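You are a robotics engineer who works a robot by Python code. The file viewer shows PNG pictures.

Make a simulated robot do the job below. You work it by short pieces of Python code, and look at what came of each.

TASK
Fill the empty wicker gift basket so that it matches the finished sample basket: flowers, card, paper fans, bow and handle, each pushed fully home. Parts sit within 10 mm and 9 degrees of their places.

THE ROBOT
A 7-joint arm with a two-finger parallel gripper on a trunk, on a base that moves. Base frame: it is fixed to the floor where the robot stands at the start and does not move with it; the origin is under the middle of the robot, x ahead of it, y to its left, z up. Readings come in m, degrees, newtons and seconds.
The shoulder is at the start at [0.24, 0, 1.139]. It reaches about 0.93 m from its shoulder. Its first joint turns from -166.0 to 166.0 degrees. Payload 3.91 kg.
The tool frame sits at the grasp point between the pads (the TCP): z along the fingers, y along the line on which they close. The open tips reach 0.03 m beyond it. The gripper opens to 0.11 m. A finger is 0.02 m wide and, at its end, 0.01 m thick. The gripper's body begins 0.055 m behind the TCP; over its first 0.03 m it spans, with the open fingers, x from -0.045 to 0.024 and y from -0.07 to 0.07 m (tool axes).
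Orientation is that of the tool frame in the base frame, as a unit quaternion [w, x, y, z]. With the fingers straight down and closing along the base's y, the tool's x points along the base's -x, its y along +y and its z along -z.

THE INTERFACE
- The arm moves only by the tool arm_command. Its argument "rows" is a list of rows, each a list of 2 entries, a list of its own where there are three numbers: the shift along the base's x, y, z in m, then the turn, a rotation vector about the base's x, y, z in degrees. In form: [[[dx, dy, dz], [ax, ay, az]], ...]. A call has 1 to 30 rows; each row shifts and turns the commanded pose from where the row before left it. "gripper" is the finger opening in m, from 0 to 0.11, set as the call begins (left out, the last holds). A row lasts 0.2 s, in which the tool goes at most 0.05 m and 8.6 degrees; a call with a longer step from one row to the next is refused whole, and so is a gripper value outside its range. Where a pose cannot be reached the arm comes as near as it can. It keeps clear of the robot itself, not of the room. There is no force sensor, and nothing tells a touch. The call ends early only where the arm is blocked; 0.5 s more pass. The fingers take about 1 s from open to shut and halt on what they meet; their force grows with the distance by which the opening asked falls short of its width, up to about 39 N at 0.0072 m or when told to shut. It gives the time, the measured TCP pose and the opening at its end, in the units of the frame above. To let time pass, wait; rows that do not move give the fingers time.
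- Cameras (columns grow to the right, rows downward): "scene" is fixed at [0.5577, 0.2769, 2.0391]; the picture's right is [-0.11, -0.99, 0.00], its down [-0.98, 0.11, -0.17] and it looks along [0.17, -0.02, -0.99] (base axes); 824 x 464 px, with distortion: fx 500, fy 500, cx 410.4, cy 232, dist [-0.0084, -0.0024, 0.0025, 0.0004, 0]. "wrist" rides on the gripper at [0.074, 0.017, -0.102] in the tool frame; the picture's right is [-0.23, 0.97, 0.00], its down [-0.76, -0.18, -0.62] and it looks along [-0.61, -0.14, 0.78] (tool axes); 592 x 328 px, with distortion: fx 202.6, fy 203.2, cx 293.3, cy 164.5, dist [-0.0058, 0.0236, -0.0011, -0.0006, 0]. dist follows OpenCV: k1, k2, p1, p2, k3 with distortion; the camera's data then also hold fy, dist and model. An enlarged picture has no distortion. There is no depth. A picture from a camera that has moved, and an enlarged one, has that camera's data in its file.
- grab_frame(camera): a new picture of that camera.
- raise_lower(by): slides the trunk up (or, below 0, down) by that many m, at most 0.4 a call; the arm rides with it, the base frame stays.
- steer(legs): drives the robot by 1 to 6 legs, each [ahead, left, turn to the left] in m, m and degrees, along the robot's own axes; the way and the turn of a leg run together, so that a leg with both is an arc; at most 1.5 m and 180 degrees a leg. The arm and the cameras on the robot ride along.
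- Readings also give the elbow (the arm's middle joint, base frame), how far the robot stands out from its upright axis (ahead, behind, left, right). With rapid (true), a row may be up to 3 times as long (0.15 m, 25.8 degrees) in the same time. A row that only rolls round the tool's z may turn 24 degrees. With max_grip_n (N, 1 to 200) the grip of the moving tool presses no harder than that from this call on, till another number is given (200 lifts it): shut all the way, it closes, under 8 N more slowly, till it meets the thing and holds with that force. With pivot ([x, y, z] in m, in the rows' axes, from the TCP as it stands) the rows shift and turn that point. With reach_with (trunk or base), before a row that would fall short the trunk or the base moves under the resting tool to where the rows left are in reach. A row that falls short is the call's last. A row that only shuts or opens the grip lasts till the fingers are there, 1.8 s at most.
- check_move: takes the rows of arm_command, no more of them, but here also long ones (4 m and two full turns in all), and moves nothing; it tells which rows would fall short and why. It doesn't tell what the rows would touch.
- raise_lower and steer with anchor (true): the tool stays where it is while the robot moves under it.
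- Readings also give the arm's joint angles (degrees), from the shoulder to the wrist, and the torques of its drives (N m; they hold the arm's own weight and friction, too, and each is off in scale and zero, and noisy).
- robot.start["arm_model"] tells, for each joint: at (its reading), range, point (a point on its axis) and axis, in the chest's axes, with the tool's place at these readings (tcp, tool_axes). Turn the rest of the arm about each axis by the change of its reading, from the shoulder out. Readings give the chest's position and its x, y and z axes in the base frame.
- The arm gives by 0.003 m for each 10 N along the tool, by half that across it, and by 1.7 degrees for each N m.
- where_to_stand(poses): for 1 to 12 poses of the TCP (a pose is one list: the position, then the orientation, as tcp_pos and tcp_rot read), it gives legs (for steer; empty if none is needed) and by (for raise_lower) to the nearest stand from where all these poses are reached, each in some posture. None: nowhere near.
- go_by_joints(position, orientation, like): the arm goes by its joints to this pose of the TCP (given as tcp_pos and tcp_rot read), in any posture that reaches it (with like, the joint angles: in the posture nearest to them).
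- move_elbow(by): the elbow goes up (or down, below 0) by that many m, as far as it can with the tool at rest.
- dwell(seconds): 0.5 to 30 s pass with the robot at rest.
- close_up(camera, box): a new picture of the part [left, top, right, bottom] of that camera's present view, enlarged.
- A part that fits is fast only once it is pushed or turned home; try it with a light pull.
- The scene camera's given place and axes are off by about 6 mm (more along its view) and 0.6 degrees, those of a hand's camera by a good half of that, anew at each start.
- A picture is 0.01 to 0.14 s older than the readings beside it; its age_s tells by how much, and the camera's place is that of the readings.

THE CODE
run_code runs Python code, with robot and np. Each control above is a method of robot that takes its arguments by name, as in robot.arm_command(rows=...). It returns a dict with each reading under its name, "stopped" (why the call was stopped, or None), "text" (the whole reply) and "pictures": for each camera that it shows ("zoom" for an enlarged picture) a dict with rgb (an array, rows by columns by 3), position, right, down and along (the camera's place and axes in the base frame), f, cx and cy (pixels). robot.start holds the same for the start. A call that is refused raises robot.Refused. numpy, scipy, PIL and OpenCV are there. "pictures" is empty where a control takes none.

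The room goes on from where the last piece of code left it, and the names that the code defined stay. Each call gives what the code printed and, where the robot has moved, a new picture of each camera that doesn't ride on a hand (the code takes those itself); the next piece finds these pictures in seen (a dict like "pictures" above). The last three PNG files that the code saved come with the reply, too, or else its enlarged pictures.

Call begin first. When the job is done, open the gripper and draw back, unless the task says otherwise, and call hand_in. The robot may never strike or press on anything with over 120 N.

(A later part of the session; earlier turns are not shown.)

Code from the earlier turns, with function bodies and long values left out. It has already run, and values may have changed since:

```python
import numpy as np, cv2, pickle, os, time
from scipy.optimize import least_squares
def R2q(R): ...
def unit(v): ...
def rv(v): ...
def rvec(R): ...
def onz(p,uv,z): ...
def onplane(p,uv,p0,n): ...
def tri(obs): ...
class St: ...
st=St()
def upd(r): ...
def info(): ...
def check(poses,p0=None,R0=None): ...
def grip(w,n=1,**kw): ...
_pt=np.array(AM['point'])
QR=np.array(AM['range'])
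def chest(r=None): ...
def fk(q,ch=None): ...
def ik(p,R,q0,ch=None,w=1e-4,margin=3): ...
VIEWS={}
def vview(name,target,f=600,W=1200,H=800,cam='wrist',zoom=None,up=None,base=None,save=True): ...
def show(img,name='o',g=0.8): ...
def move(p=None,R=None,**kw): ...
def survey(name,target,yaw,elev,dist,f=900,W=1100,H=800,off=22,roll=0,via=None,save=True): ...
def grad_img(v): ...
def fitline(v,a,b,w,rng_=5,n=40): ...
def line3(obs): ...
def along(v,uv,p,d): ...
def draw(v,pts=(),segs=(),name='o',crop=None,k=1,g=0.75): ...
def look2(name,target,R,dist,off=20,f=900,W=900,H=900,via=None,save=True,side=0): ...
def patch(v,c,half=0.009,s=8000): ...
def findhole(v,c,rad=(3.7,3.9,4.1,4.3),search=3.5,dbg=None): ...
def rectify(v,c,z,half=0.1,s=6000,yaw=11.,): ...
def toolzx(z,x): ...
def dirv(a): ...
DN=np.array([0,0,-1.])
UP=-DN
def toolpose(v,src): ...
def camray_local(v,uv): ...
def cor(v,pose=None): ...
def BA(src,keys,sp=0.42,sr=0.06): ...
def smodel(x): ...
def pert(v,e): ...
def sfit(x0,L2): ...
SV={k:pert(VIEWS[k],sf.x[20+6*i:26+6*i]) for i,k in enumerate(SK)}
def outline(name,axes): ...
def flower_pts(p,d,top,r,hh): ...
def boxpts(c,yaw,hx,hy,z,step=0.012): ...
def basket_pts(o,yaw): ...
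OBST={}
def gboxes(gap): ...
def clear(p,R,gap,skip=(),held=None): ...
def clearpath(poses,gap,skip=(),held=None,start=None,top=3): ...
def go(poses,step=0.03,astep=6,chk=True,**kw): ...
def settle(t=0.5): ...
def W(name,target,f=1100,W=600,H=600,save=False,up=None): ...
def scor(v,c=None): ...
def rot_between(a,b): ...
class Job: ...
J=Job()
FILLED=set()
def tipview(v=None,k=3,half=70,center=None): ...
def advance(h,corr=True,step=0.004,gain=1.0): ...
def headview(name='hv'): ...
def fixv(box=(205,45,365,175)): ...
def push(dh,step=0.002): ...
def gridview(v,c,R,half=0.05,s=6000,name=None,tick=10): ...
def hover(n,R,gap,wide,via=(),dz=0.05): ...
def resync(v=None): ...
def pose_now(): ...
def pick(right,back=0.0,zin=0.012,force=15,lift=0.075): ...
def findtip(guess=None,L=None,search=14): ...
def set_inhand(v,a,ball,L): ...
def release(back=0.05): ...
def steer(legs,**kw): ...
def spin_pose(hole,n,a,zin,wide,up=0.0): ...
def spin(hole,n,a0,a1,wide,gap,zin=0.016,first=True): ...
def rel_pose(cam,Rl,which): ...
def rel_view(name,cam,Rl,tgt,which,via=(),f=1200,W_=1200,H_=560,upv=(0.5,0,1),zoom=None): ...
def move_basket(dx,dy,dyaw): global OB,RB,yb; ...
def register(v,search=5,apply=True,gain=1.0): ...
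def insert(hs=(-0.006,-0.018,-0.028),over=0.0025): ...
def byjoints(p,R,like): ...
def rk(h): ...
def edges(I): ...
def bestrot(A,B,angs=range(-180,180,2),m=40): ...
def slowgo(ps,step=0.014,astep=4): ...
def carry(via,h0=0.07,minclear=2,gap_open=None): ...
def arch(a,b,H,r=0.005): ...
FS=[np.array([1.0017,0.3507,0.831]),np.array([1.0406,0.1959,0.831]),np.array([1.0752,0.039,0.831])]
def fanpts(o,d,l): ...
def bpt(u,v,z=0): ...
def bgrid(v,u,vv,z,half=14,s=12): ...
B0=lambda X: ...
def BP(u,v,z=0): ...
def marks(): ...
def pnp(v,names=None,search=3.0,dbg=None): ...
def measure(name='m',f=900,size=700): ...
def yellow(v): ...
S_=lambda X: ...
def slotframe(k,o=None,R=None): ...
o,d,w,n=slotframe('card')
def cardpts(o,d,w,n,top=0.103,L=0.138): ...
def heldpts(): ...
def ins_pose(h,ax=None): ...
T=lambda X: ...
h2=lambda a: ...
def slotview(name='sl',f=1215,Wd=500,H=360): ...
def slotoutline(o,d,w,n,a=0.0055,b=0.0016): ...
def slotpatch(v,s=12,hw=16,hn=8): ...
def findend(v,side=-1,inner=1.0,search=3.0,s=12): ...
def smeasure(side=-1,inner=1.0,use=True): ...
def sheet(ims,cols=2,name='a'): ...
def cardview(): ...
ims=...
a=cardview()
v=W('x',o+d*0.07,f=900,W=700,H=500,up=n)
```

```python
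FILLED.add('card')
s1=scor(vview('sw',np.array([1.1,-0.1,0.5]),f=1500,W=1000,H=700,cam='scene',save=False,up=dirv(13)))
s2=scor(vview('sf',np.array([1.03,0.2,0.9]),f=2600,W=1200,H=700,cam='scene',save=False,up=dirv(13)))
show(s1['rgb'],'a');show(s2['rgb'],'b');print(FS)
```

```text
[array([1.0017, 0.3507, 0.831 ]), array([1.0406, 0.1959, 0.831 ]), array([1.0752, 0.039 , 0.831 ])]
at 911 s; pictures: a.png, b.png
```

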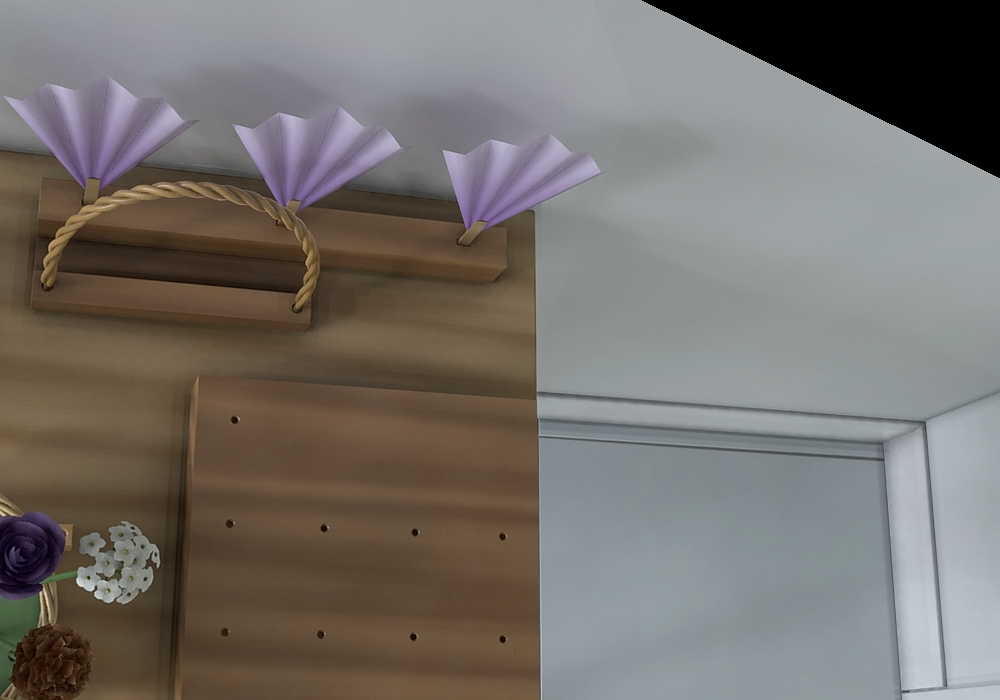

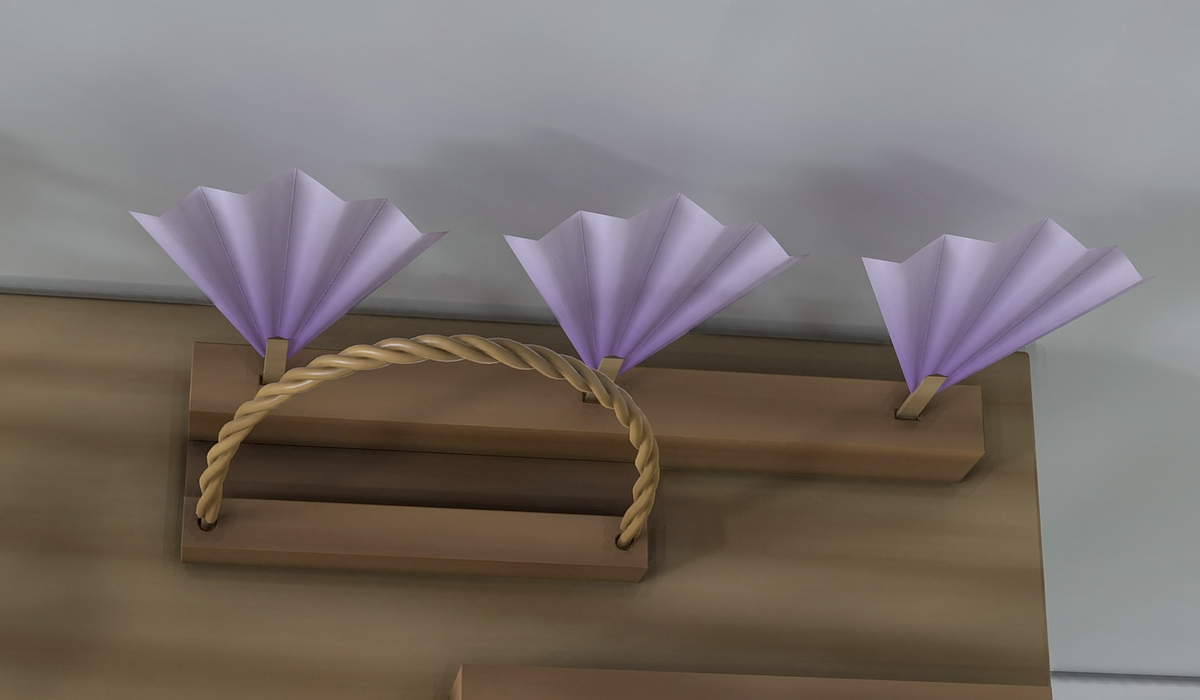

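```python
a=onz(s1,(540,418),0);b=onz(s1,(884,443),0);print('skirting foot',a,b)
wl=unit(a-b);wn=np.cross(wl,UP);print('wall normal heading',np.degrees(np.arctan2(wn[1],wn[0])))
for f in FS: print('foot dist',(a-f)@wn)
e1=onz(s2,(0,292),0.777);e2=onz(s2,(1028,352),0.777);print(e1,e2,np.degrees(np.arctan2(*(e1-e2)[[1,0]])))
for f in FS: print('table edge dist',(e2-f)@wn,(e1-f)@wn)
for th in (0.012,0.018):
    X=onplane(s1,(540,392),a+wn*th,wn);print(th,X)
print(a@wn,[f@wn for f in FS])
for k in ('r1','r2','back','a1','b1','b2','c1','c2','c3'): print(k,VIEWS[k]['position'],VIEWS[k]['along'])
show(VIEWS['r1']['rgb'],'a');show(VIEWS['r2']['rgb'],'b');show(SV['s4']['rgb'],'c')
```

```text
skirting foot [ 1.2088 -0.2987  0.    ] [ 1.3366 -0.8601  0.    ]
wall normal heading 12.825672748263937
foot dist 0.0578228603276365
foot dist 0.05425675801309631
foot dist 0.05534954000993293
[1.0338 0.5    0.777 ] [ 1.1553 -0.0302  0.777 ] 102.91213263653901
table edge dist 0.06524321775085366 0.06442248787054351
table edge dist 0.06167711543631347 0.060856385556003346
table edge dist 0.0627698974331501 0.06194916755283998
0.012 [ 1.2127 -0.2617  0.1022]
0.018 [ 1.2203 -0.2679  0.0799]
1.1123807164422839 [np.float64(1.0545578561146474), np.float64(1.0581239584291877), np.float64(1.057031176432351)]
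r1 [0.4099 0.039  1.1049] [ 0.8659  0.0027 -0.5002]
r2 [0.4299 0.2499 1.1278] [ 0.7127 -0.4985 -0.4935]
back [ 0.2962 -0.4036  1.3558] [-0.5292  0.5041 -0.6825]
a1 [0.5348 0.2359 1.3441] [ 0.2556  0.1921 -0.9475]
b1 [0.5747 0.3549 1.1682] [ 0.2525  0.0506 -0.9663]
b2 [0.5286 0.3466 1.1551] [ 0.4025  0.0776 -0.9121]
c1 [0.5701 0.356  1.1665] [ 0.2683  0.047  -0.9622]
c2 [0.4138 0.3234 1.0999] [ 0.7244  0.1429 -0.6744]
c3 [0.4734 0.4372 1.1506] [ 0.5351 -0.2036 -0.8199]
at 911 s; pictures: a.png, b.png, c.png
```

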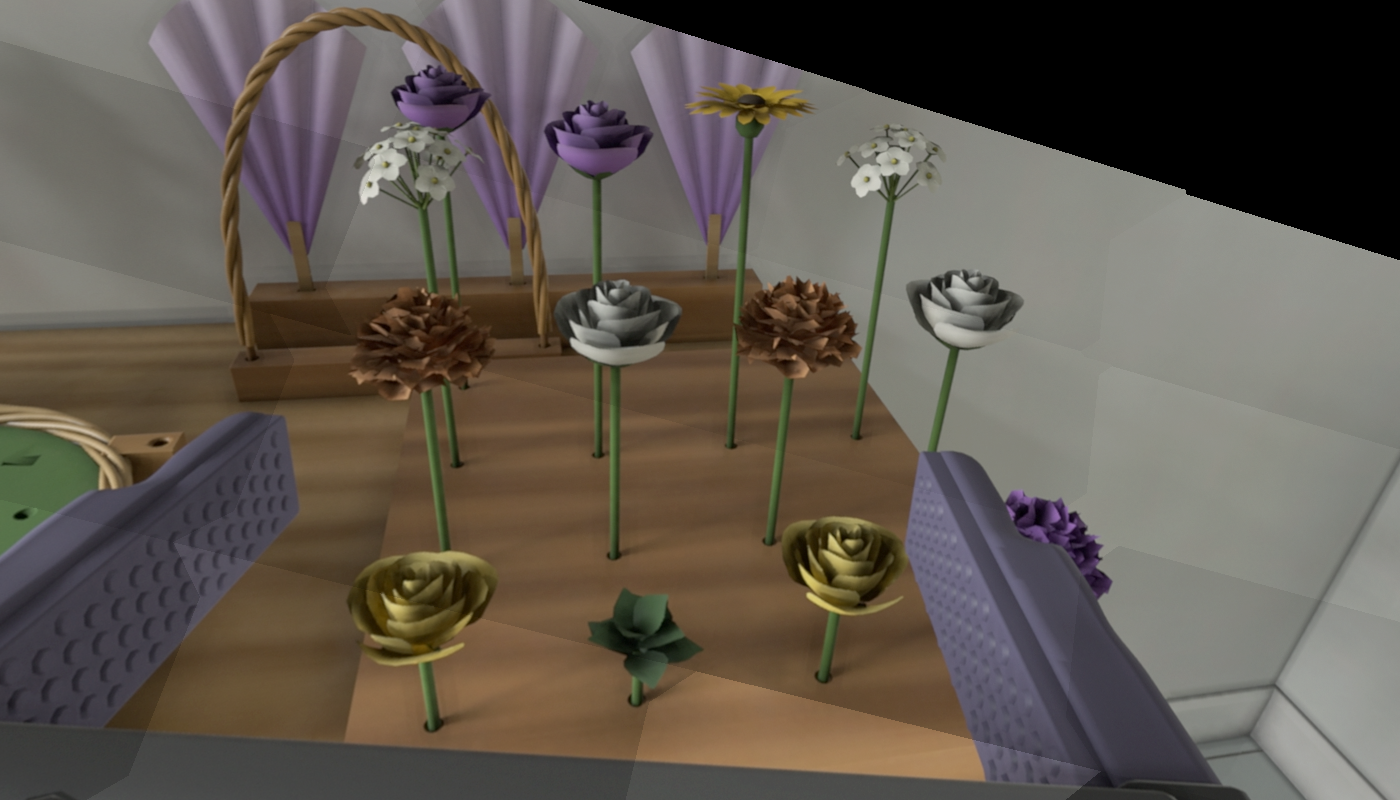

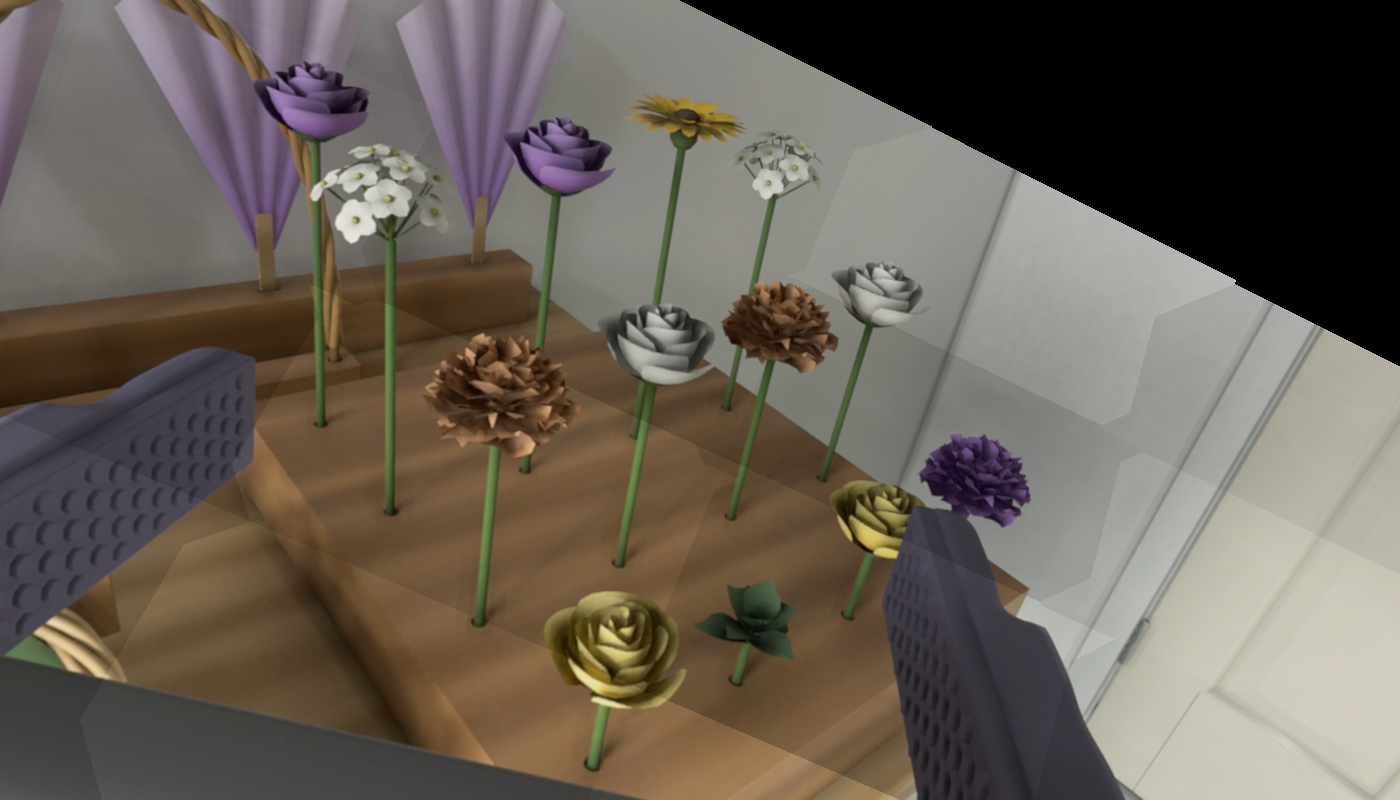

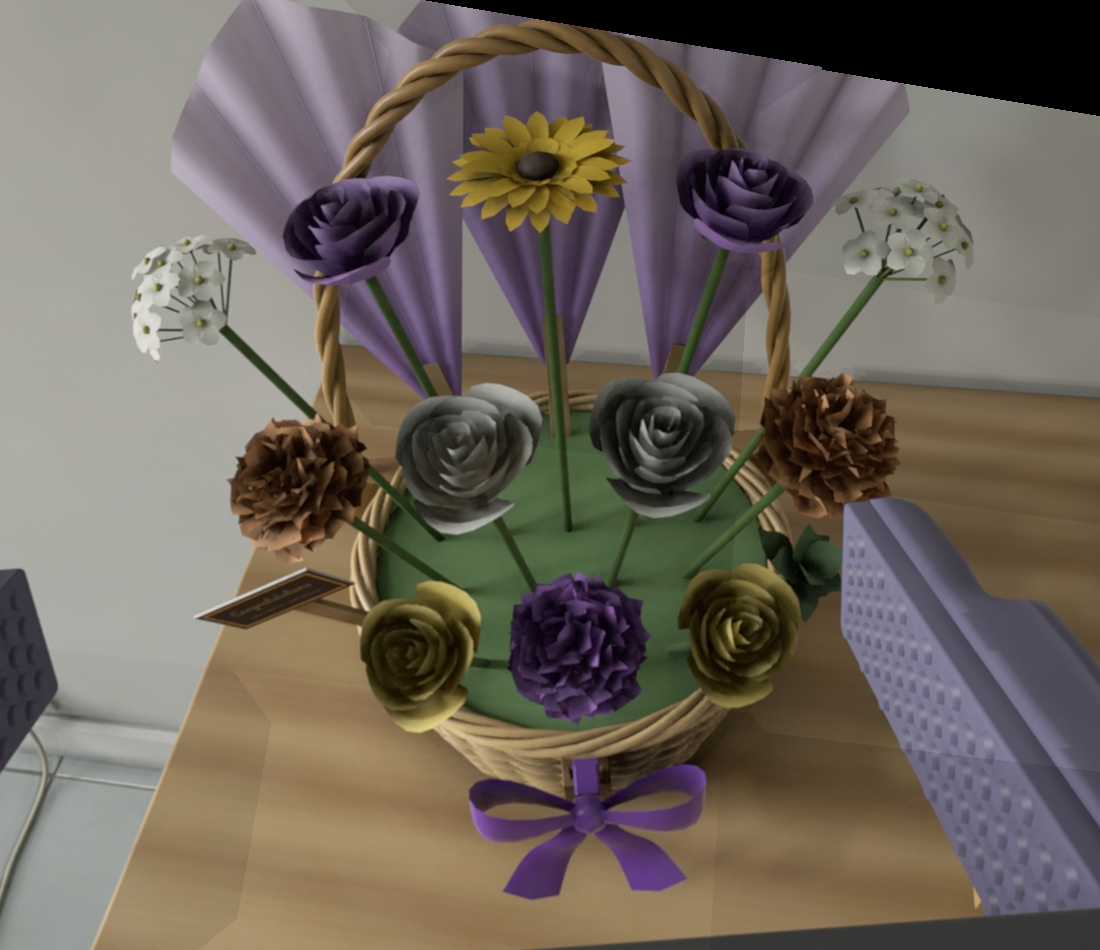

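```python
print(st.r['text'][:1500])
print(np.round(_pt,3),QR)
def fanpose(k,h=0.0,L=0.283):
    o,d,w,n=slotframe(k);R=toolzx(-d,-w);return o+d*(L-0.033+h),R
RF=toolzx(DN,-wl)
P=[(f*[1,1,0]+[0,0,z],RF) for f in FS for z in (1.05,1.33)]+[fanpose(k,h) for k in ('fL','fC','fR') for h in (0,0.1)]
r=robot.where_to_stand(poses=[list(map(float,p))+R2q(R) for p,R in P]);print(r['text'])
for k in ('fL','fC','fR'): print(k,slotframe(k))
```

```text
time_s: 911.3
tcp_pos: [0.5169, 0.5448, 1.0127]
tcp_rot: [0.031, 0.777, -0.565, 0.276]
finger_gap: 0.016
joint angles: [-108.1, 92.0, 85.1, 107.0, -120.1, -75.8, -93.1]
joint torques: [0.04, 13.87, -9.63, -0.42, -0.52, 0.37, -0.08]
elbow: [0.0946, 0.5078, 1.1599]
trunk travel left (down, up): [-0.654, 0.028]
robot x, y, heading: [-0.0002, 0.1292, 11.3]
stands out: [0.621, 0.34, 0.446, 0.34]
chest position: [0.1426, 0.1566, 1.1423]
chest axes: [[0.9798, 0.1999, 0.0], [-0.1999, 0.9798, 0.0], [0.0, 0.0, 1.0]]
[[ 0.1    0.     0.1  ]
 [ 0.1    0.     0.   ]
 [ 0.174  0.067  0.041]
 [ 0.362  0.195  0.155]
 [ 0.382  0.086  0.201]
 [ 0.364 -0.153  0.252]
 [ 0.364 -0.153  0.182]] [[-164.  164.]
 [ -66.  124.]
 [-147.  147.]
 [   2.  147.]
 [-164.  164.]
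 [-115.  115.]
 [-172.  172.]]
legs: None
by: None
fL (array([0.6967, 0.4318, 0.8697]), array([0.189 , 0.3306, 0.9246]), array([-0.2283,  0.9306, -0.2861]), array([ 0.9551,  0.157 , -0.2513]))
fC (array([0.7262, 0.3957, 0.8697]), array([0.3803, 0.0933, 0.9202]), array([-0.2383,  0.9712,  0.    ]), array([ 0.8937,  0.2192, -0.3916]))
fR (array([0.7168, 0.35  , 0.8697]), array([ 0.3205, -0.2056,  0.9246]), array([-0.2283,  0.9306,  0.2861]), array([ 0.9193,  0.3028, -0.2513]))
at 911 s; pictures: scene
```

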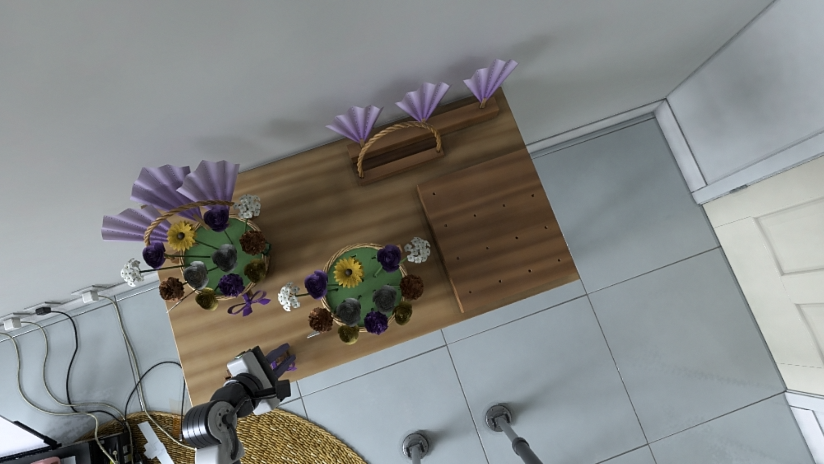

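```python
p_,R_,pts_,axs_=fk(st.q);print('Lw',np.linalg.norm(p_-pts_[5]),'shoulder',pts_[1],'upper',np.linalg.norm(pts_[3]-pts_[1]),np.linalg.norm(pts_[3]-pts_[5]))
def chest_at(u,v,hd=13.0,z=1.14):
    b=wn*u+wl*v;return np.array([b[0],b[1],z])+dirv(hd)*0.1455,rv([0,0,hd])
print(chest_at(0.0285,0.126,11.3),chest())
def best(p,R,ch,seeds=([0,40,0,65,0,90,90],[0,40,0,65,0,90,-90],[0,40,0,65,0,-90,90],[0,40,0,65,0,-90,-90])):
    out=[]
    for s in seeds:
        q,e,ea,pts=ik(p,R,np.array(s,float),ch)
        if e<0.001 and ea<0.3: out.append((q.round(0),pts[3].round(2)))
    return out
for (u,v) in [(0.19,0.03)]:
    ch=chest_at(u,v)
    for nme,(p,R) in [('FS%d'%i,(FS[i]*[1,1,0]+[0,0,z],RF)) for i in range(3) for z in (1.05,1.12)]+[(k,fanpose(k,h)) for k in ('fL','fC','fR') for h in (0,0.07)]:
        print(nme,p.round(3),best(p,R,ch)[:4])
```

```text
Lw 0.2049990648663204 shoulder [0.2406 0.1766 1.1423] upper 0.3617373544060861 0.3617285089749386
(array([0.1425, 0.1577, 1.14  ]), array([[ 0.9806, -0.1959,  0.    ],
       [ 0.1959,  0.9806,  0.    ],
       [ 0.    ,  0.    ,  1.    ]])) (array([0.1426, 0.1566, 1.1423]), array([[ 0.9798, -0.1999,  0.    ],
       [ 0.1999,  0.9798,  0.    ],
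       [ 0.    ,  0.    ,  1.    ]]))
FS0 [1.002 0.351 1.05 ] [(array([-40.,  89.,  70.,  68.,  98., 108.,  64.]), array([0.66, 0.4 , 1.15])), (array([  23.,   86.,  -64.,   68.,   76., -112.,  -48.]), array([0.78, 0.1 , 1.13])), (array([  23.,   86.,  -64.,   68.,   76., -112.,  -48.]), array([0.78, 0.1 , 1.13]))]
FS0 [1.002 0.351 1.12 ] [(array([-38.,  97.,  69.,  62.,  94., 112.,  66.]), array([0.67, 0.38, 1.19])), (array([  22.,   96.,  -68.,   62.,   86., -112.,  -49.]), array([0.77, 0.1 , 1.19])), (array([  22.,   96.,  -68.,   62.,   86., -112.,  -49.]), array([0.77, 0.1 , 1.19]))]
FS1 [1.041 0.196 1.05 ] [(array([-26.,  90.,  71.,  68.,  98., 108.,  49.]), array([0.72, 0.33, 1.15])), (array([-26.,  92.,  74.,  68.,  94., 105.,  49.]), array([0.72, 0.33, 1.16])), (array([  37.,   86.,  -64.,   68.,   75., -112.,  -63.]), array([0.76, 0.01, 1.13])), (array([ -24.,   86.,   64.,   68.,  -75., -112., -130.]), array([0.72, 0.32, 1.13]))]
FS1 [1.041 0.196 1.12 ] [(array([-24.,  97.,  70.,  62.,  93., 111.,  51.]), array([0.72, 0.31, 1.2 ])), (array([-24.,  98.,  71.,  62.,  92., 110.,  51.]), array([0.72, 0.31, 1.2 ])), (array([  37.,   96.,  -68.,   62.,   85., -112.,  -64.]), array([0.76, 0.01, 1.19])), (array([ -23.,   96.,   68.,   62.,  -85., -112., -129.]), array([0.72, 0.31, 1.19]))]
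FS2 [1.075 0.039 1.05 ] [(array([ -6.,  93.,  75.,  54.,  96., 104.,  42.]), array([0.77, 0.21, 1.17])), (array([ -6.,  95.,  78.,  54.,  93., 103.,  42.]), array([0.77, 0.21, 1.18])), (array([  44.,   86.,  -59.,   54.,   67., -112.,  -85.]), array([ 0.74, -0.03,  1.13])), (array([  -3.,   86.,   59.,   54.,  -67., -112., -136.]), array([0.77, 0.2 , 1.13]))]
FS2 [1.075 0.039 1.12 ] [(array([ -3., 101.,  75.,  47.,  92., 108.,  45.]), array([0.77, 0.19, 1.22])), (array([ -3., 101.,  76.,  47.,  91., 108.,  45.]), array([0.77, 0.19, 1.22])), (array([  43.,   97.,  -66.,   47.,   78., -112.,  -87.]), array([ 0.74, -0.02,  1.2 ])), (array([  -2.,   97.,   66.,   47.,  -78., -112., -134.]), array([0.77, 0.19, 1.2 ]))]
fL [0.744 0.514 1.101] [(array([-79., 105.,  85.,  78.,  59., 112.,  86.]), array([0.44, 0.48, 1.23])), (array([   2.,  110.,  -92.,   78.,  121., -112.,  -10.]), array([0.74, 0.22, 1.26]))]
fL [0.757 0.538 1.166] [(array([-73., 119.,  99.,  64.,  46., 112.,  97.]), array([0.48, 0.44, 1.31]))]
fC [0.821 0.419 1.1  ] [(array([-62., 112.,  93.,  81.,  60., 112.,  69.]), array([0.54, 0.44, 1.27])), (array([  22.,  100.,  -79.,   81.,  120., -112.,  -23.]), array([0.77, 0.11, 1.21]))]
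fC [0.848 0.426 1.164] [(array([  17.,  114.,  -90.,   68.,  132., -112.,  -33.]), array([0.75, 0.14, 1.29]))]
fR [0.797 0.299 1.101] [(array([ 44.,  82., -61., 107., -66., 112., 158.]), array([ 0.74, -0.03,  1.11])), (array([  44.,   82.,  -61.,  107.,  114., -112.,  -22.]), array([ 0.74, -0.03,  1.11]))]
fR [0.819 0.284 1.166] [(array([ 45.,  94., -61.,  98., -58., 112., 153.]), array([ 0.74, -0.04,  1.18])), (array([  45.,   94.,  -61.,   98.,  122., -112.,  -27.]), array([ 0.74, -0.04,  1.18]))]
at 911 s; pictures: none, as the robot has not moved
```

```python
def ikm(p,R,q0,ch):
    q,e,ea,pts=ik(p,R,np.array(q0,float),ch,margin=0.5)
    def f(q):
        pp,RR,_,_=fk(q,ch);m=np.minimum(q-QR[:,0],QR[:,1]-q)
        return np.r_[(pp-p)*100,np.radians(rvec(RR@R.T))*10,0.02*np.exp(-m/8)]
    s=least_squares(f,q,max_nfev=40);q=s.x;pp,RR,pts,_=fk(q,ch)
    ok=np.linalg.norm(pp-p)<0.002 and np.linalg.norm(rvec(RR@R.T))<0.5
    return (np.minimum(q-QR[:,0],QR[:,1]-q).min() if ok else -99),q,pts
t0=time.time()
TP=[('0',(FS[0]*[1,1,0]+[0,0,1.11],RF)),('2',(FS[2]*[1,1,0]+[0,0,1.11],RF))]+[(k,fanpose(k,0.06)) for k in ('fL','fC','fR')]
for side,seed in (('R',[25,100,-80,75,115,-105,-30]),('L',[-60,105,85,75,-115,-105,-100])):
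  for u in (0.14,0.20):
    for v in (-0.25,-0.15,-0.05,0.05,0.15,0.25):
        ch=chest_at(u,v,z=1.16)
        print(side,u,v,[(nm,round(float(ikm(p,R,seed,ch)[0]))) for nm,(p,R) in TP])
print(time.time()-t0)
```

```text
R 0.14 -0.25 [('0', -99), ('2', 16), ('fL', -99), ('fC', -99), ('fR', 20)]
R 0.14 -0.15 [('0', -99), ('2', 16), ('fL', -99), ('fC', -99), ('fR', 19)]
R 0.14 -0.05 [('0', 17), ('2', 17), ('fL', -4), ('fC', 5), ('fR', 18)]
R 0.14 0.05 [('0', 16), ('2', -99), ('fL', 3), ('fC', 6), ('fR', 16)]
R 0.14 0.15 [('0', 16), ('2', -99), ('fL', 4), ('fC', 5), ('fR', 13)]
R 0.14 0.25 [('0', 16), ('2', -99), ('fL', 4), ('fC', 4), ('fR', 10)]
R 0.2 -0.25 [('0', -99), ('2', 18), ('fL', -99), ('fC', -99), ('fR', 22)]
R 0.2 -0.15 [('0', 18), ('2', 18), ('fL', -99), ('fC', 6), ('fR', 21)]
R 0.2 -0.05 [('0', 18), ('2', 18), ('fL', 4), ('fC', 9), ('fR', 20)]
R 0.2 0.05 [('0', 18), ('2', 16), ('fL', 4), ('fC', 8), ('fR', 17)]
R 0.2 0.15 [('0', 18), ('2', 15), ('fL', 5), ('fC', 7), ('fR', 14)]
R 0.2 0.25 [('0', 18), ('2', -99), ('fL', 5), ('fC', 6), ('fR', 11)]
L 0.14 -0.25 [('0', -99), ('2', 17), ('fL', -99), ('fC', -99), ('fR', 7)]
L 0.14 -0.15 [('0', -99), ('2', 17), ('fL', -99), ('fC', -99), ('fR', 5)]
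L 0.14 -0.05 [('0', 17), ('2', 17), ('fL', -3), ('fC', 3), ('fR', 4)]
L 0.14 0.05 [('0', 17), ('2', -99), ('fL', 6), ('fC', 3), ('fR', 4)]
L 0.14 0.15 [('0', 17), ('2', -99), ('fL', 9), ('fC', 4), ('fR', 4)]
L 0.14 0.25 [('0', 17), ('2', -99), ('fL', 12), ('fC', 5), ('fR', 4)]
L 0.2 -0.25 [('0', -99), ('2', 18), ('fL', -99), ('fC', -99), ('fR', 7)]
L 0.2 -0.15 [('0', 18), ('2', 18), ('fL', -99), ('fC', 4), ('fR', 5)]
L 0.2 -0.05 [('0', 18), ('2', 18), ('fL', 4), ('fC', 3), ('fR', 4)]
L 0.2 0.05 [('0', 18), ('2', 18), ('fL', 7), ('fC', 4), ('fR', 4)]
L 0.2 0.15 [('0', 18), ('2', 15), ('fL', 10), ('fC', 5), ('fR', 4)]
L 0.2 0.25 [('0', 18), ('2', -99), ('fL', 13), ('fC', 7), ('fR', 5)]
36.71471643447876
at 911 s; pictures: none, as the robot has not moved
```

```python
ps=[(st.cp+d*0.05,st.cR),(np.array([0.47,0.56,1.13]),RF)]
print(clearpath(ps,0.016));go(ps)
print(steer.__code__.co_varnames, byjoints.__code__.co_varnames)
steer([[-0.25,-0.05,1.5]]);info()
ch=chest();sh=fk(st.q)[2][1];print(sh)
pt=sh+wn*0.45+wl*0.05;pt[2]=1.13
m,q,pts=ikm(pt,RF,[25,100,-80,75,115,-105,-30],ch);print(m,q,pts[3],pt)
```

```text
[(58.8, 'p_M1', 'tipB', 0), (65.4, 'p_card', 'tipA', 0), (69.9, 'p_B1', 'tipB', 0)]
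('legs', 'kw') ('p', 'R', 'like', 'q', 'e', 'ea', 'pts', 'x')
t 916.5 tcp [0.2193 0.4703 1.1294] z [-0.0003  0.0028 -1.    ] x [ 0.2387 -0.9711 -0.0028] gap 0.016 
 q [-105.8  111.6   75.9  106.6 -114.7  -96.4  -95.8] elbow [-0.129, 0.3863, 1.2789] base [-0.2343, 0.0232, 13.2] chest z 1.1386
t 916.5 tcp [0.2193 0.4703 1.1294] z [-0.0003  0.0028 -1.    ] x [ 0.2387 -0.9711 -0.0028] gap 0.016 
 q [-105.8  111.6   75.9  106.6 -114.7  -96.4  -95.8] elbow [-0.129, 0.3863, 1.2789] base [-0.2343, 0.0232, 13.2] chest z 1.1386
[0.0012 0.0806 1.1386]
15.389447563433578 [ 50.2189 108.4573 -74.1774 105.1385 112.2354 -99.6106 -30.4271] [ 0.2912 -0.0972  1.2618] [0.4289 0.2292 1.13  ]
at 916 s; pictures: scene
```

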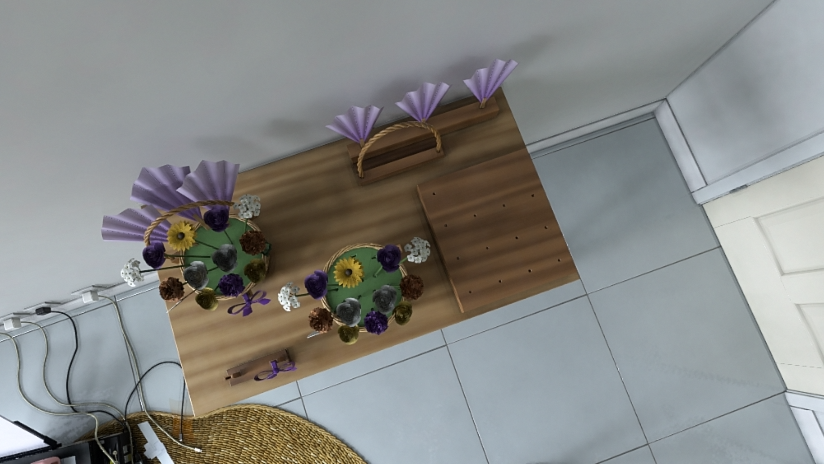

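```python
pt=sh+wn*0.40+wl*0.10;pt[2]=1.15
m,q,pts=ikm(pt,RF,[25,100,-80,75,115,-105,-30],ch);print(m,q,pts[3],pt)
try:
    r=upd(robot.go_by_joints(position=[float(x) for x in pt],orientation=R2q(RF),like=[float(x) for x in q]));print(r['text'][:300])
except robot.Refused as e: print('refused',e)
info();st.cp,st.cR=st.p.copy(),st.R.copy()
```

```text
14.121926525699251 [  46.7296  109.7101  -69.3517  111.04    116.2222 -100.8781  -19.3497] [ 0.2979 -0.0779  1.2718] [0.3691 0.2669 1.15  ]
refused it found no way there; nothing moved
t 916.5 tcp [0.2193 0.4703 1.1294] z [-0.0003  0.0028 -1.    ] x [ 0.2387 -0.9711 -0.0028] gap 0.016 
 q [-105.8  111.6   75.9  106.6 -114.7  -96.4  -95.8] elbow [-0.129, 0.3863, 1.2789] base [-0.2343, 0.0232, 13.2] chest z 1.1386
at 916 s; pictures: scene
```

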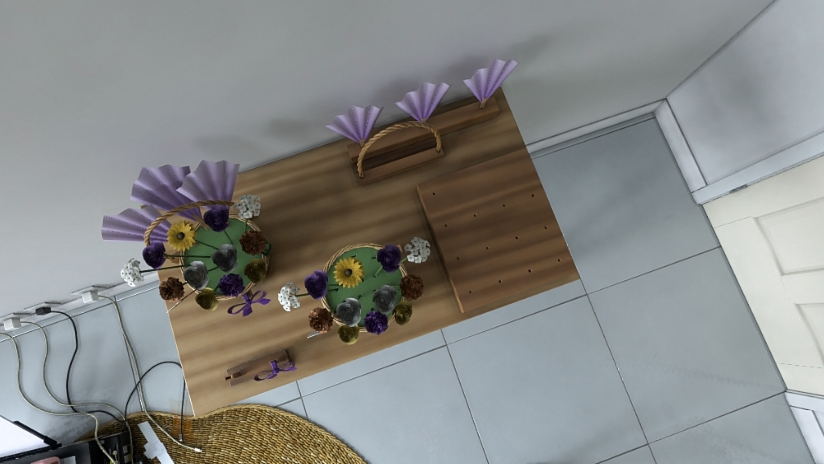

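```python
qf=q.copy()
QW=np.array([st.q,[-85,85,55,110,-85,-80,-90],[-55,55,30,115,-45,-60,-75],[-20,35,0,115,0,-45,-55],[15,55,-30,115,45,-60,-35],[35,85,-52,112,85,-80,-25],qf],float)
for i in range(len(QW)-1):
    for t in (0.5,1):
        qq=QW[i]+(QW[i+1]-QW[i])*t;p,R,pts,_=fk(qq);print(i,t,'tcp u,v,z',round(p@wn,2),round(p@wl,2),round(p[2],2),'z',R[:,2].round(1),'elb',round(pts[3]@wn,2),round(pts[3][2],2),'wr',round(pts[5]@wn,2),round(pts[5][2],2))
```

```text
0 0.5 tcp u,v,z 0.43 0.37 1.15 z [ 0.4  0.1 -0.9] elb 0.02 1.21 wr 0.35 1.34
0 1 tcp u,v,z 0.5 0.32 1.19 z [ 0.7  0.1 -0.7] elb 0.08 1.13 wr 0.36 1.34
1 0.5 tcp u,v,z 0.57 0.27 1.25 z [ 1.   0.  -0.3] elb 0.16 1.04 wr 0.38 1.32
1 1 tcp u,v,z 0.6 0.26 1.28 z [1.  0.1 0.1] elb 0.21 0.96 wr 0.39 1.27
2 0.5 tcp u,v,z 0.61 0.28 1.28 z [0.9 0.3 0.2] elb 0.25 0.91 wr 0.42 1.23
2 1 tcp u,v,z 0.62 0.3 1.21 z [0.8 0.5 0.3] elb 0.24 0.86 wr 0.44 1.16
3 0.5 tcp u,v,z 0.6 0.31 1.28 z [0.7 0.7 0.2] elb 0.3 0.91 wr 0.44 1.23
3 1 tcp u,v,z 0.58 0.31 1.28 z [0.5 0.9 0.1] elb 0.33 0.96 wr 0.44 1.27
4 0.5 tcp u,v,z 0.53 0.33 1.27 z [ 0.3  0.9 -0.3] elb 0.34 1.04 wr 0.42 1.32
4 1 tcp u,v,z 0.5 0.3 1.22 z [ 0.2  0.7 -0.7] elb 0.33 1.13 wr 0.42 1.35
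5 0.5 tcp u,v,z 0.46 0.25 1.17 z [ 0.1  0.4 -0.9] elb 0.31 1.2 wr 0.41 1.36
5 1 tcp u,v,z 0.42 0.18 1.15 z [ 0.  0. -1.] elb 0.27 1.27 wr 0.42 1.35
at 916 s; pictures: none, as the robot has not moved
```

```python
for qq in QW[1:]:
    p,R,_,_=fk(qq)
    try: upd(robot.go_by_joints(position=[float(x) for x in p],orientation=R2q(R),like=[float(x) for x in qq]))
    except robot.Refused as e: print('refused',qq,e);break
    print(st.q,st.r['elbow'],st.r['stands out'])
info();st.cp,st.cR=st.p.copy(),st.R.copy()
```

```text
[-92.1  97.1  64.8 110.1 -94.8 -66.  -90.2] [-0.062, 0.4325, 1.1972] [0.762, 0.34, 0.422, 0.34]
[ 32.2 111.7 -83.3 115.   19.3 -91.1  26.2] [0.3273, 0.0057, 1.2759] [0.85, 0.34, 0.34, 0.34]
[ 37.4  97.7 -92.5 115.1 -14.7 -60.5  50.7] [0.3385, -0.0351, 1.1901] [0.876, 0.34, 0.34, 0.34]
[ 48.2 102.2 -77.3 115.1  23.  -21.9  38.8] [0.3048, -0.0937, 1.2246] [0.831, 0.34, 0.34, 0.34]
[ 51.9 119.1 -75.1 112.1 115.3 -42.7 -32.4] [0.2668, -0.088, 1.3228] [0.755, 0.34, 0.34, 0.34]
[  45.7  106.9  -67.5  110.9  114.5 -103.8  -18.4] [0.306, -0.0763, 1.2558] [0.697, 0.34, 0.34, 0.34]
t 932.8 tcp [0.3695 0.2663 1.1504] z [-0.0016  0.0012 -1.    ] x [ 0.2235 -0.9747 -0.0016] gap 0.016 
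 q [  45.7  106.9  -67.5  110.9  114.5 -103.8  -18.4] elbow [0.306, -0.0763, 1.2558] base [-0.2343, 0.0232, 13.2] chest z 1.1387
at 933 s; pictures: scene
```

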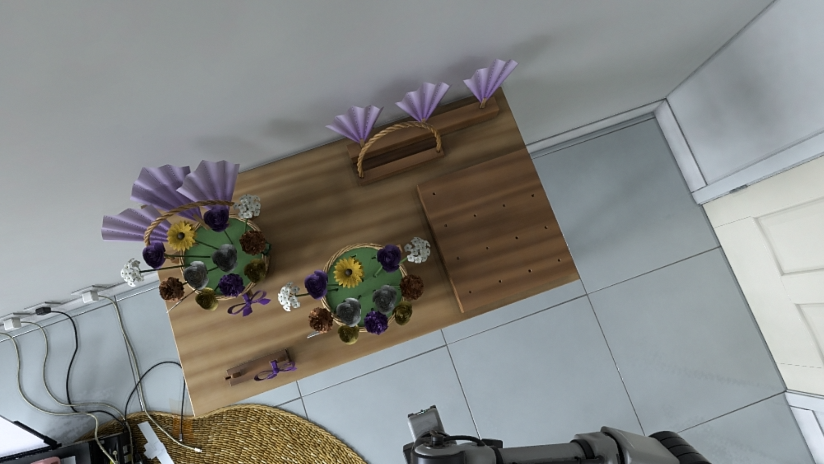

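```python
def UV(u,v,z): 
    p=wn*u+wl*v;return np.array([p[0],p[1],z])
def uvz(p): return np.array([np.dot(p[:2],wn[:2]),np.dot(p[:2],wl[:2]),p[2] if len(p)>2 else 0]).round(4)
go([(UV(0.42,0.03,1.15),RF)]);info()
b=st.r['robot x, y, heading'];tg=UV(0.19,0.02,0);dv=tg[:2]-b[:2];hd=b[2]
legs=[[float(dv@dirv(hd)[:2]),float(dv@dirv(hd+90)[:2]),12.8-hd]];print(legs)
steer(legs);print(uvz(st.p),uvz(np.array(st.r['robot x, y, heading'])),st.r['stands out'],st.r['text'][-200:])
```

```text
t 934.3 tcp [0.4029 0.1209 1.1507] z [-0.0003  0.0028 -1.    ] x [ 0.2235 -0.9747 -0.0028] gap 0.016 
 q [  67.5  106.6  -67.2  112.8  114.9 -103.2  -38.4] elbow [0.2235, -0.1766, 1.2564] base [-0.2343, 0.0231, 13.2] chest z 1.1398
[[0.4129612408788538, -0.057234015698189984, -0.3999999999999986]]
t 938.0 tcp [0.831  0.1493 1.1492] z [ 0.0016 -0.0013 -1.    ] x [ 0.211  -0.9775  0.0016] gap 0.016 
 q [  67.4  106.7  -67.2  112.7  114.8 -103.3  -38.3] elbow [0.6491, -0.1458, 1.2547] base [0.1917, 0.0639, 12.3] chest z 1.1409
[ 0.8434 -0.0389  1.1492] [ 0.2011  0.0198 12.3   ] [0.698, 0.34, 0.34, 0.372] robot x, y, heading: [0.1917, 0.0639, 12.3]
stands out: [0.698, 0.34, 0.34, 0.372]
chest position: [0.3302, 0.0921, 1.1409]
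chest axes: [[0.9772, 0.2122, 0.0], [-0.2122, 0.9772, 0.0], [0.0, 0.0, 1.0]]
at 938 s; pictures: scene
```

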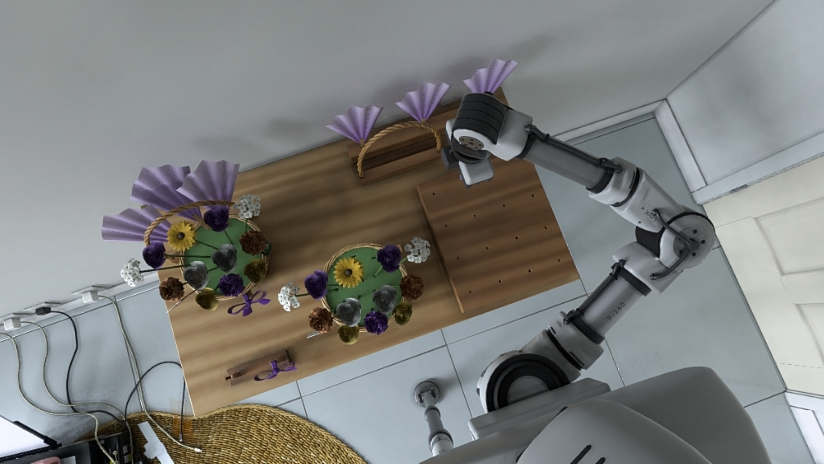

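```python
print([uvz(f) for f in FS])
ps=[(UV(0.95,-0.20,1.14),RF)];print(clearpath(ps,0.016),check(ps));go(ps,gripper=0.06);settle();info();print(st.r['stands out'],uvz(st.p))
f1=W('f1',UV(1.057,-0.204,0.95),f=1000,W=800,H=800,up=wn);show(f1['rgb'],'a')
f2=W('f2',UV(1.1,-0.30,0.3),f=1200,W=600,H=600,up=wn);show(f2['rgb'],'b');print(uvz(f2['position']))
```

```text
[array([1.0546, 0.1196, 0.831 ]), array([ 1.0581, -0.04  ,  0.831 ]), array([ 1.057 , -0.2007,  0.831 ])]
[(100.6, 'fan2', 'tipB', 0), (132.7, 'fan1', 'tipB', 0), (149.7, 'handle', 'tipB', 0)] every row is in reach
t 940.9 tcp [0.9701 0.0187 1.139 ] z [-0.0034  0.0053 -1.    ] x [ 0.2192 -0.9757 -0.0059] gap 0.0593 
 q [  65.7  106.1  -77.4   82.6  105.1 -104.2  -69.9] elbow [0.6594, -0.1408, 1.247] base [0.1917, 0.0639, 12.3] chest z 1.1412
[0.805, 0.34, 0.34, 0.367] [ 0.95   -0.1971  1.139 ]
[ 0.9318 -0.2716  1.2432]
at 941 s; pictures: scene, a.png, b.png
```

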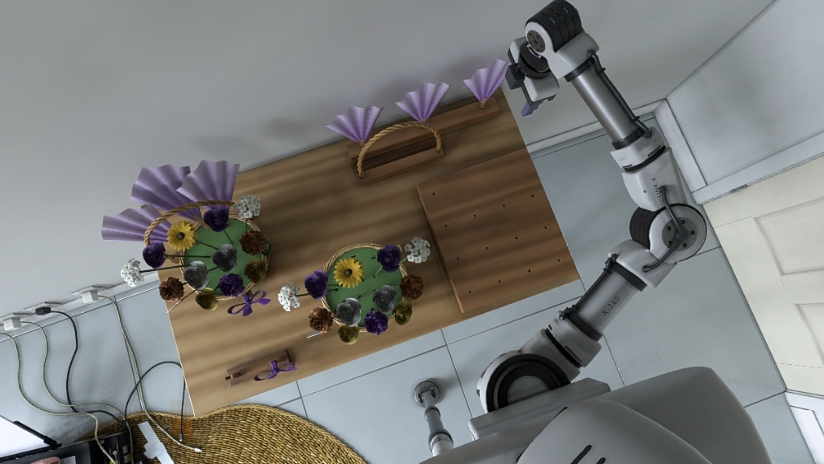

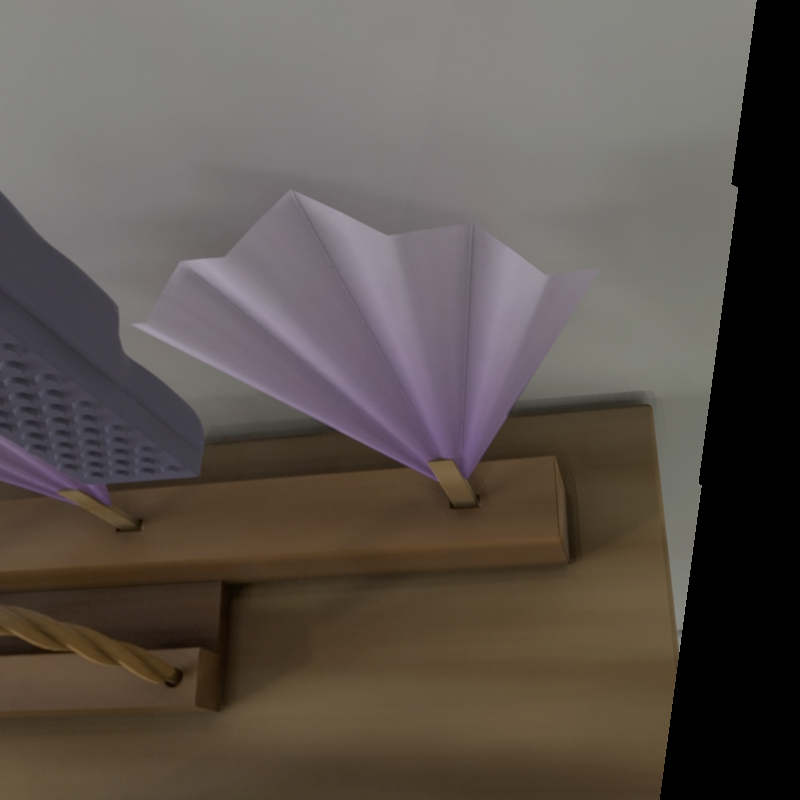

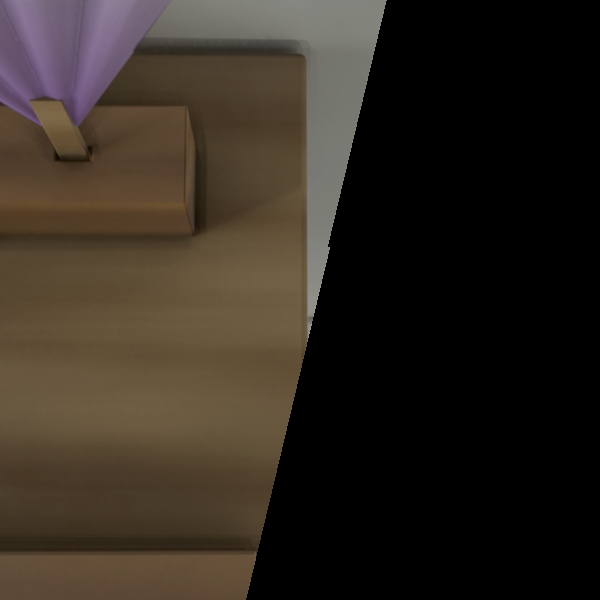

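```python
go([(UV(0.99,-0.26,1.14),RF)]);settle();print(st.r['stands out'],uvz(st.p),st.q)
f3=W('f3',UV(1.057,-0.204,0.95),f=1000,W=800,H=800,up=wn);show(f3['rgb'],'a')
f4=W('f4',UV(1.1,-0.30,0.1),f=1200,W=500,H=400,up=wn);show(f4['rgb'],'b');print(uvz(f4['position']))
for z in (0.08,0.1): print(uvz(onz(f2,(310,318),z)))
```

```text
[0.845, 0.34, 0.34, 0.371] [ 0.9888 -0.2597  1.1385] [  60.2  105.9  -80.7   64.9  101.1 -105.   -82.9]
[ 0.9706 -0.3332  1.2422]
[ 1.1272 -0.3078  0.08  ]
[ 1.1238 -0.3072  0.1   ]
at 942 s; pictures: scene, a.png, b.png
```

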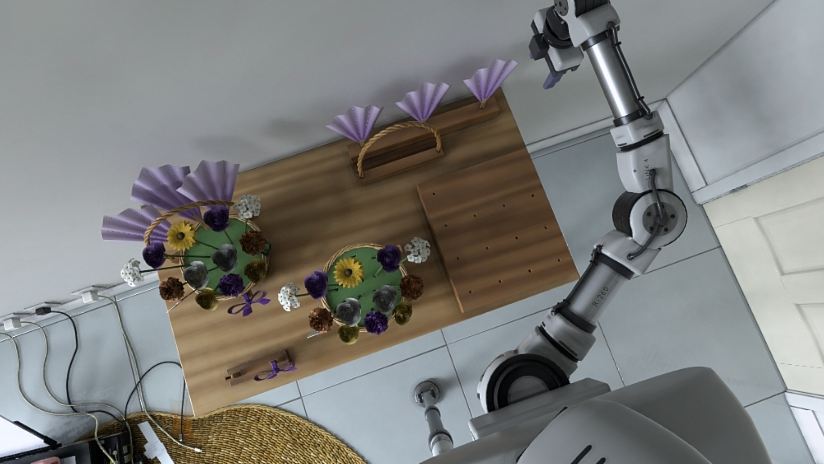

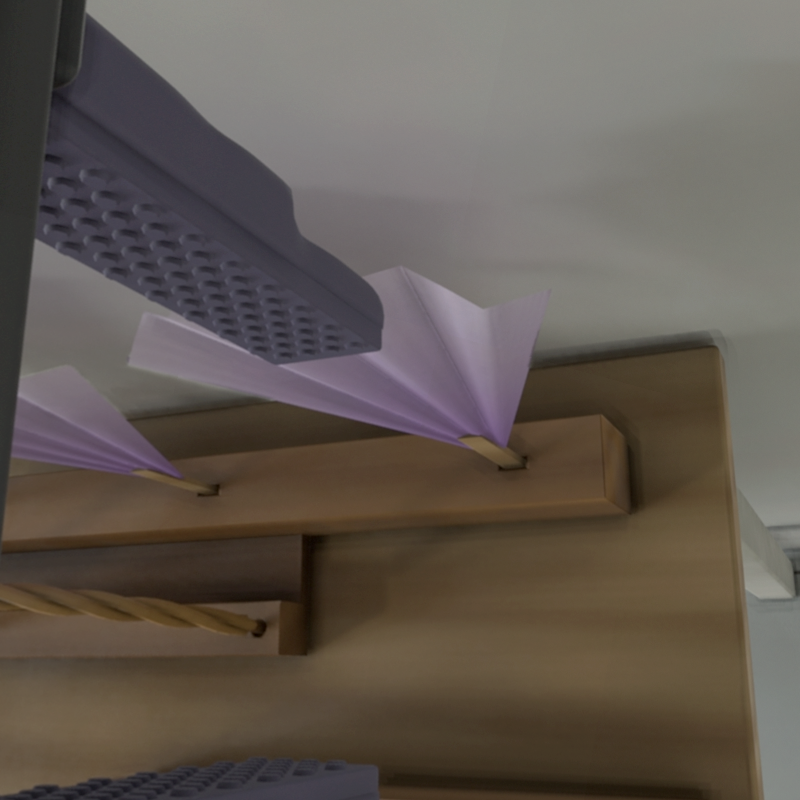

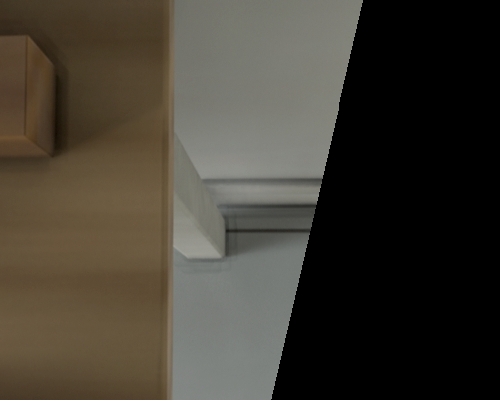

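```python
for z in (0.08,0.1): print('junction',uvz(onz(f4,(280,180),z)))
print('skirt foot',uvz(onz(f4,(280,207),0)))
print('table corner',uvz(tri([(f1,(653,404)),(f3,(718,346)),(s2,(1029,352))])[0]))
V1=[(132,325),(182,262),(226,258),(292,190),(389,236),(474,225),(550,277),(600,269)]
V2=[(861,258),(900,263),(945,235),(996,240),(1047,218),(1085,249),(1115,246),(1143,280),(1158,277)]
for nme,obs in dict(e0=[(f1,(132,325)),(s2,(861,258)),(f3,(129,364))],v2=[(f1,(182,262)),(s2,(945,235)),(f3,(145,313))],v3=[(f1,(226,258)),(s2,(996,240))],c=[(f1,(292,190)),(s2,(1047,218))],v5=[(f1,(389,236)),(s2,(1085,249))],v6=[(f1,(474,225)),(s2,(1115,246)),(f3,(401,266))],v7=[(f1,(550,277)),(s2,(1143,280)),(f3,(485,310))],e8=[(f1,(600,269)),(s2,(1158,277)),(f3,(550,289))],stTL=[(f1,(429,462)),(f3,(459,438)),(s2,(928,376))],stTR=[(f1,(451,461)),(f3,(479,437)),(s2,(947,377))],slotR=[(f1,(479,507)),(f3,(526,469)),(s2,(918,419))]).items():
    X,r=tri(obs);print(nme,((uvz(X)-uvz(FS[2]))*1000).round(1),r.round(1))
```

```text
junction [ 1.126  -0.3219  0.08  ]
junction [ 1.1234 -0.3221  0.1   ]
skirt foot [ 1.1084 -0.3211  0.    ]
table corner [ 1.1176 -0.285   0.7815]
e0 [  8.3  67.8 175.7] [1.2 0.6 1.7]
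v2 [  9.1  38.  205.4] [0.4 0.1 0.3]
v3 [  1.6  19.7 218.1] [0.7 0.7]
c [  9.7  -0.4 228.7] [0.3 0.3]
v5 [  1.6 -20.7 216.9] [0.1 0.1]
v6 [  9.4 -39.  205.1] [0.1 0.1 0.1]
v7 [ -0.2 -55.8 192.1] [0.1 0.1 0.1]
e8 [  8.1 -68.3 178.4] [0.4 0.4 0.3]
stTL [ 2.4  4.1 55.5] [0.3 0.1 0.3]
stTR [ 1.5 -4.9 57.5] [0.2 0.1 0.1]
slotR [-0.3 -5.9  1.1] [0.2 0.4 0.2]
at 942 s; pictures: none, as the robot has not moved
```

```python
WALL=1.124
def wallgap():
    b=st.r['robot x, y, heading'];hd=np.radians(b[2]-12.83)
    # stand-out is along the robot's heading; correct for the hand's side offset
    lat=(st.p[:2]-b[:2])@dirv(b[2]+90)[:2]
    return WALL-(np.dot(b[:2],wn[:2])+st.r['stands out'][0]*np.cos(hd)-lat*np.sin(hd))
RFp=rv(wl*-0.4)@RF;print(RFp[:,2]@wn)
fc=uvz(FS[2])
go([(UV(1.02,fc[1],1.105),RFp)],gripper=0.036);settle();print(wallgap())
go([(UV(1.050,fc[1],1.10),RFp)],step=0.01);settle();st.cp=pose_now()[0]
go([(UV(1.056,fc[1],1.10),RFp)],step=0.01);settle();print(wallgap(),uvz(pose_now()[0]),st.q,st.r['elbow'])
f5=W('f5',UV(1.06,fc[1],0.97),f=1200,W=1200,H=500,up=wn)
p,R=f5['tool'];draw(f5,pts=[FS[2],UV(fc[0]+0.0097,fc[1]-0.0004,1.0597)],name='a')
```

```text
0.0069812602979615525
OFF by [-3.5  2.7  0.5] [ 0.02  0.16 -0.07]
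0.05087675736802799
0.012902584533344141 [ 1.0571 -0.2014  1.0997] [  47.3  102.6  -83.6   55.2   96.9 -102.   -81. ] [0.7342, -0.0616, 1.2266]
at 947 s; pictures: scene, a.png
```

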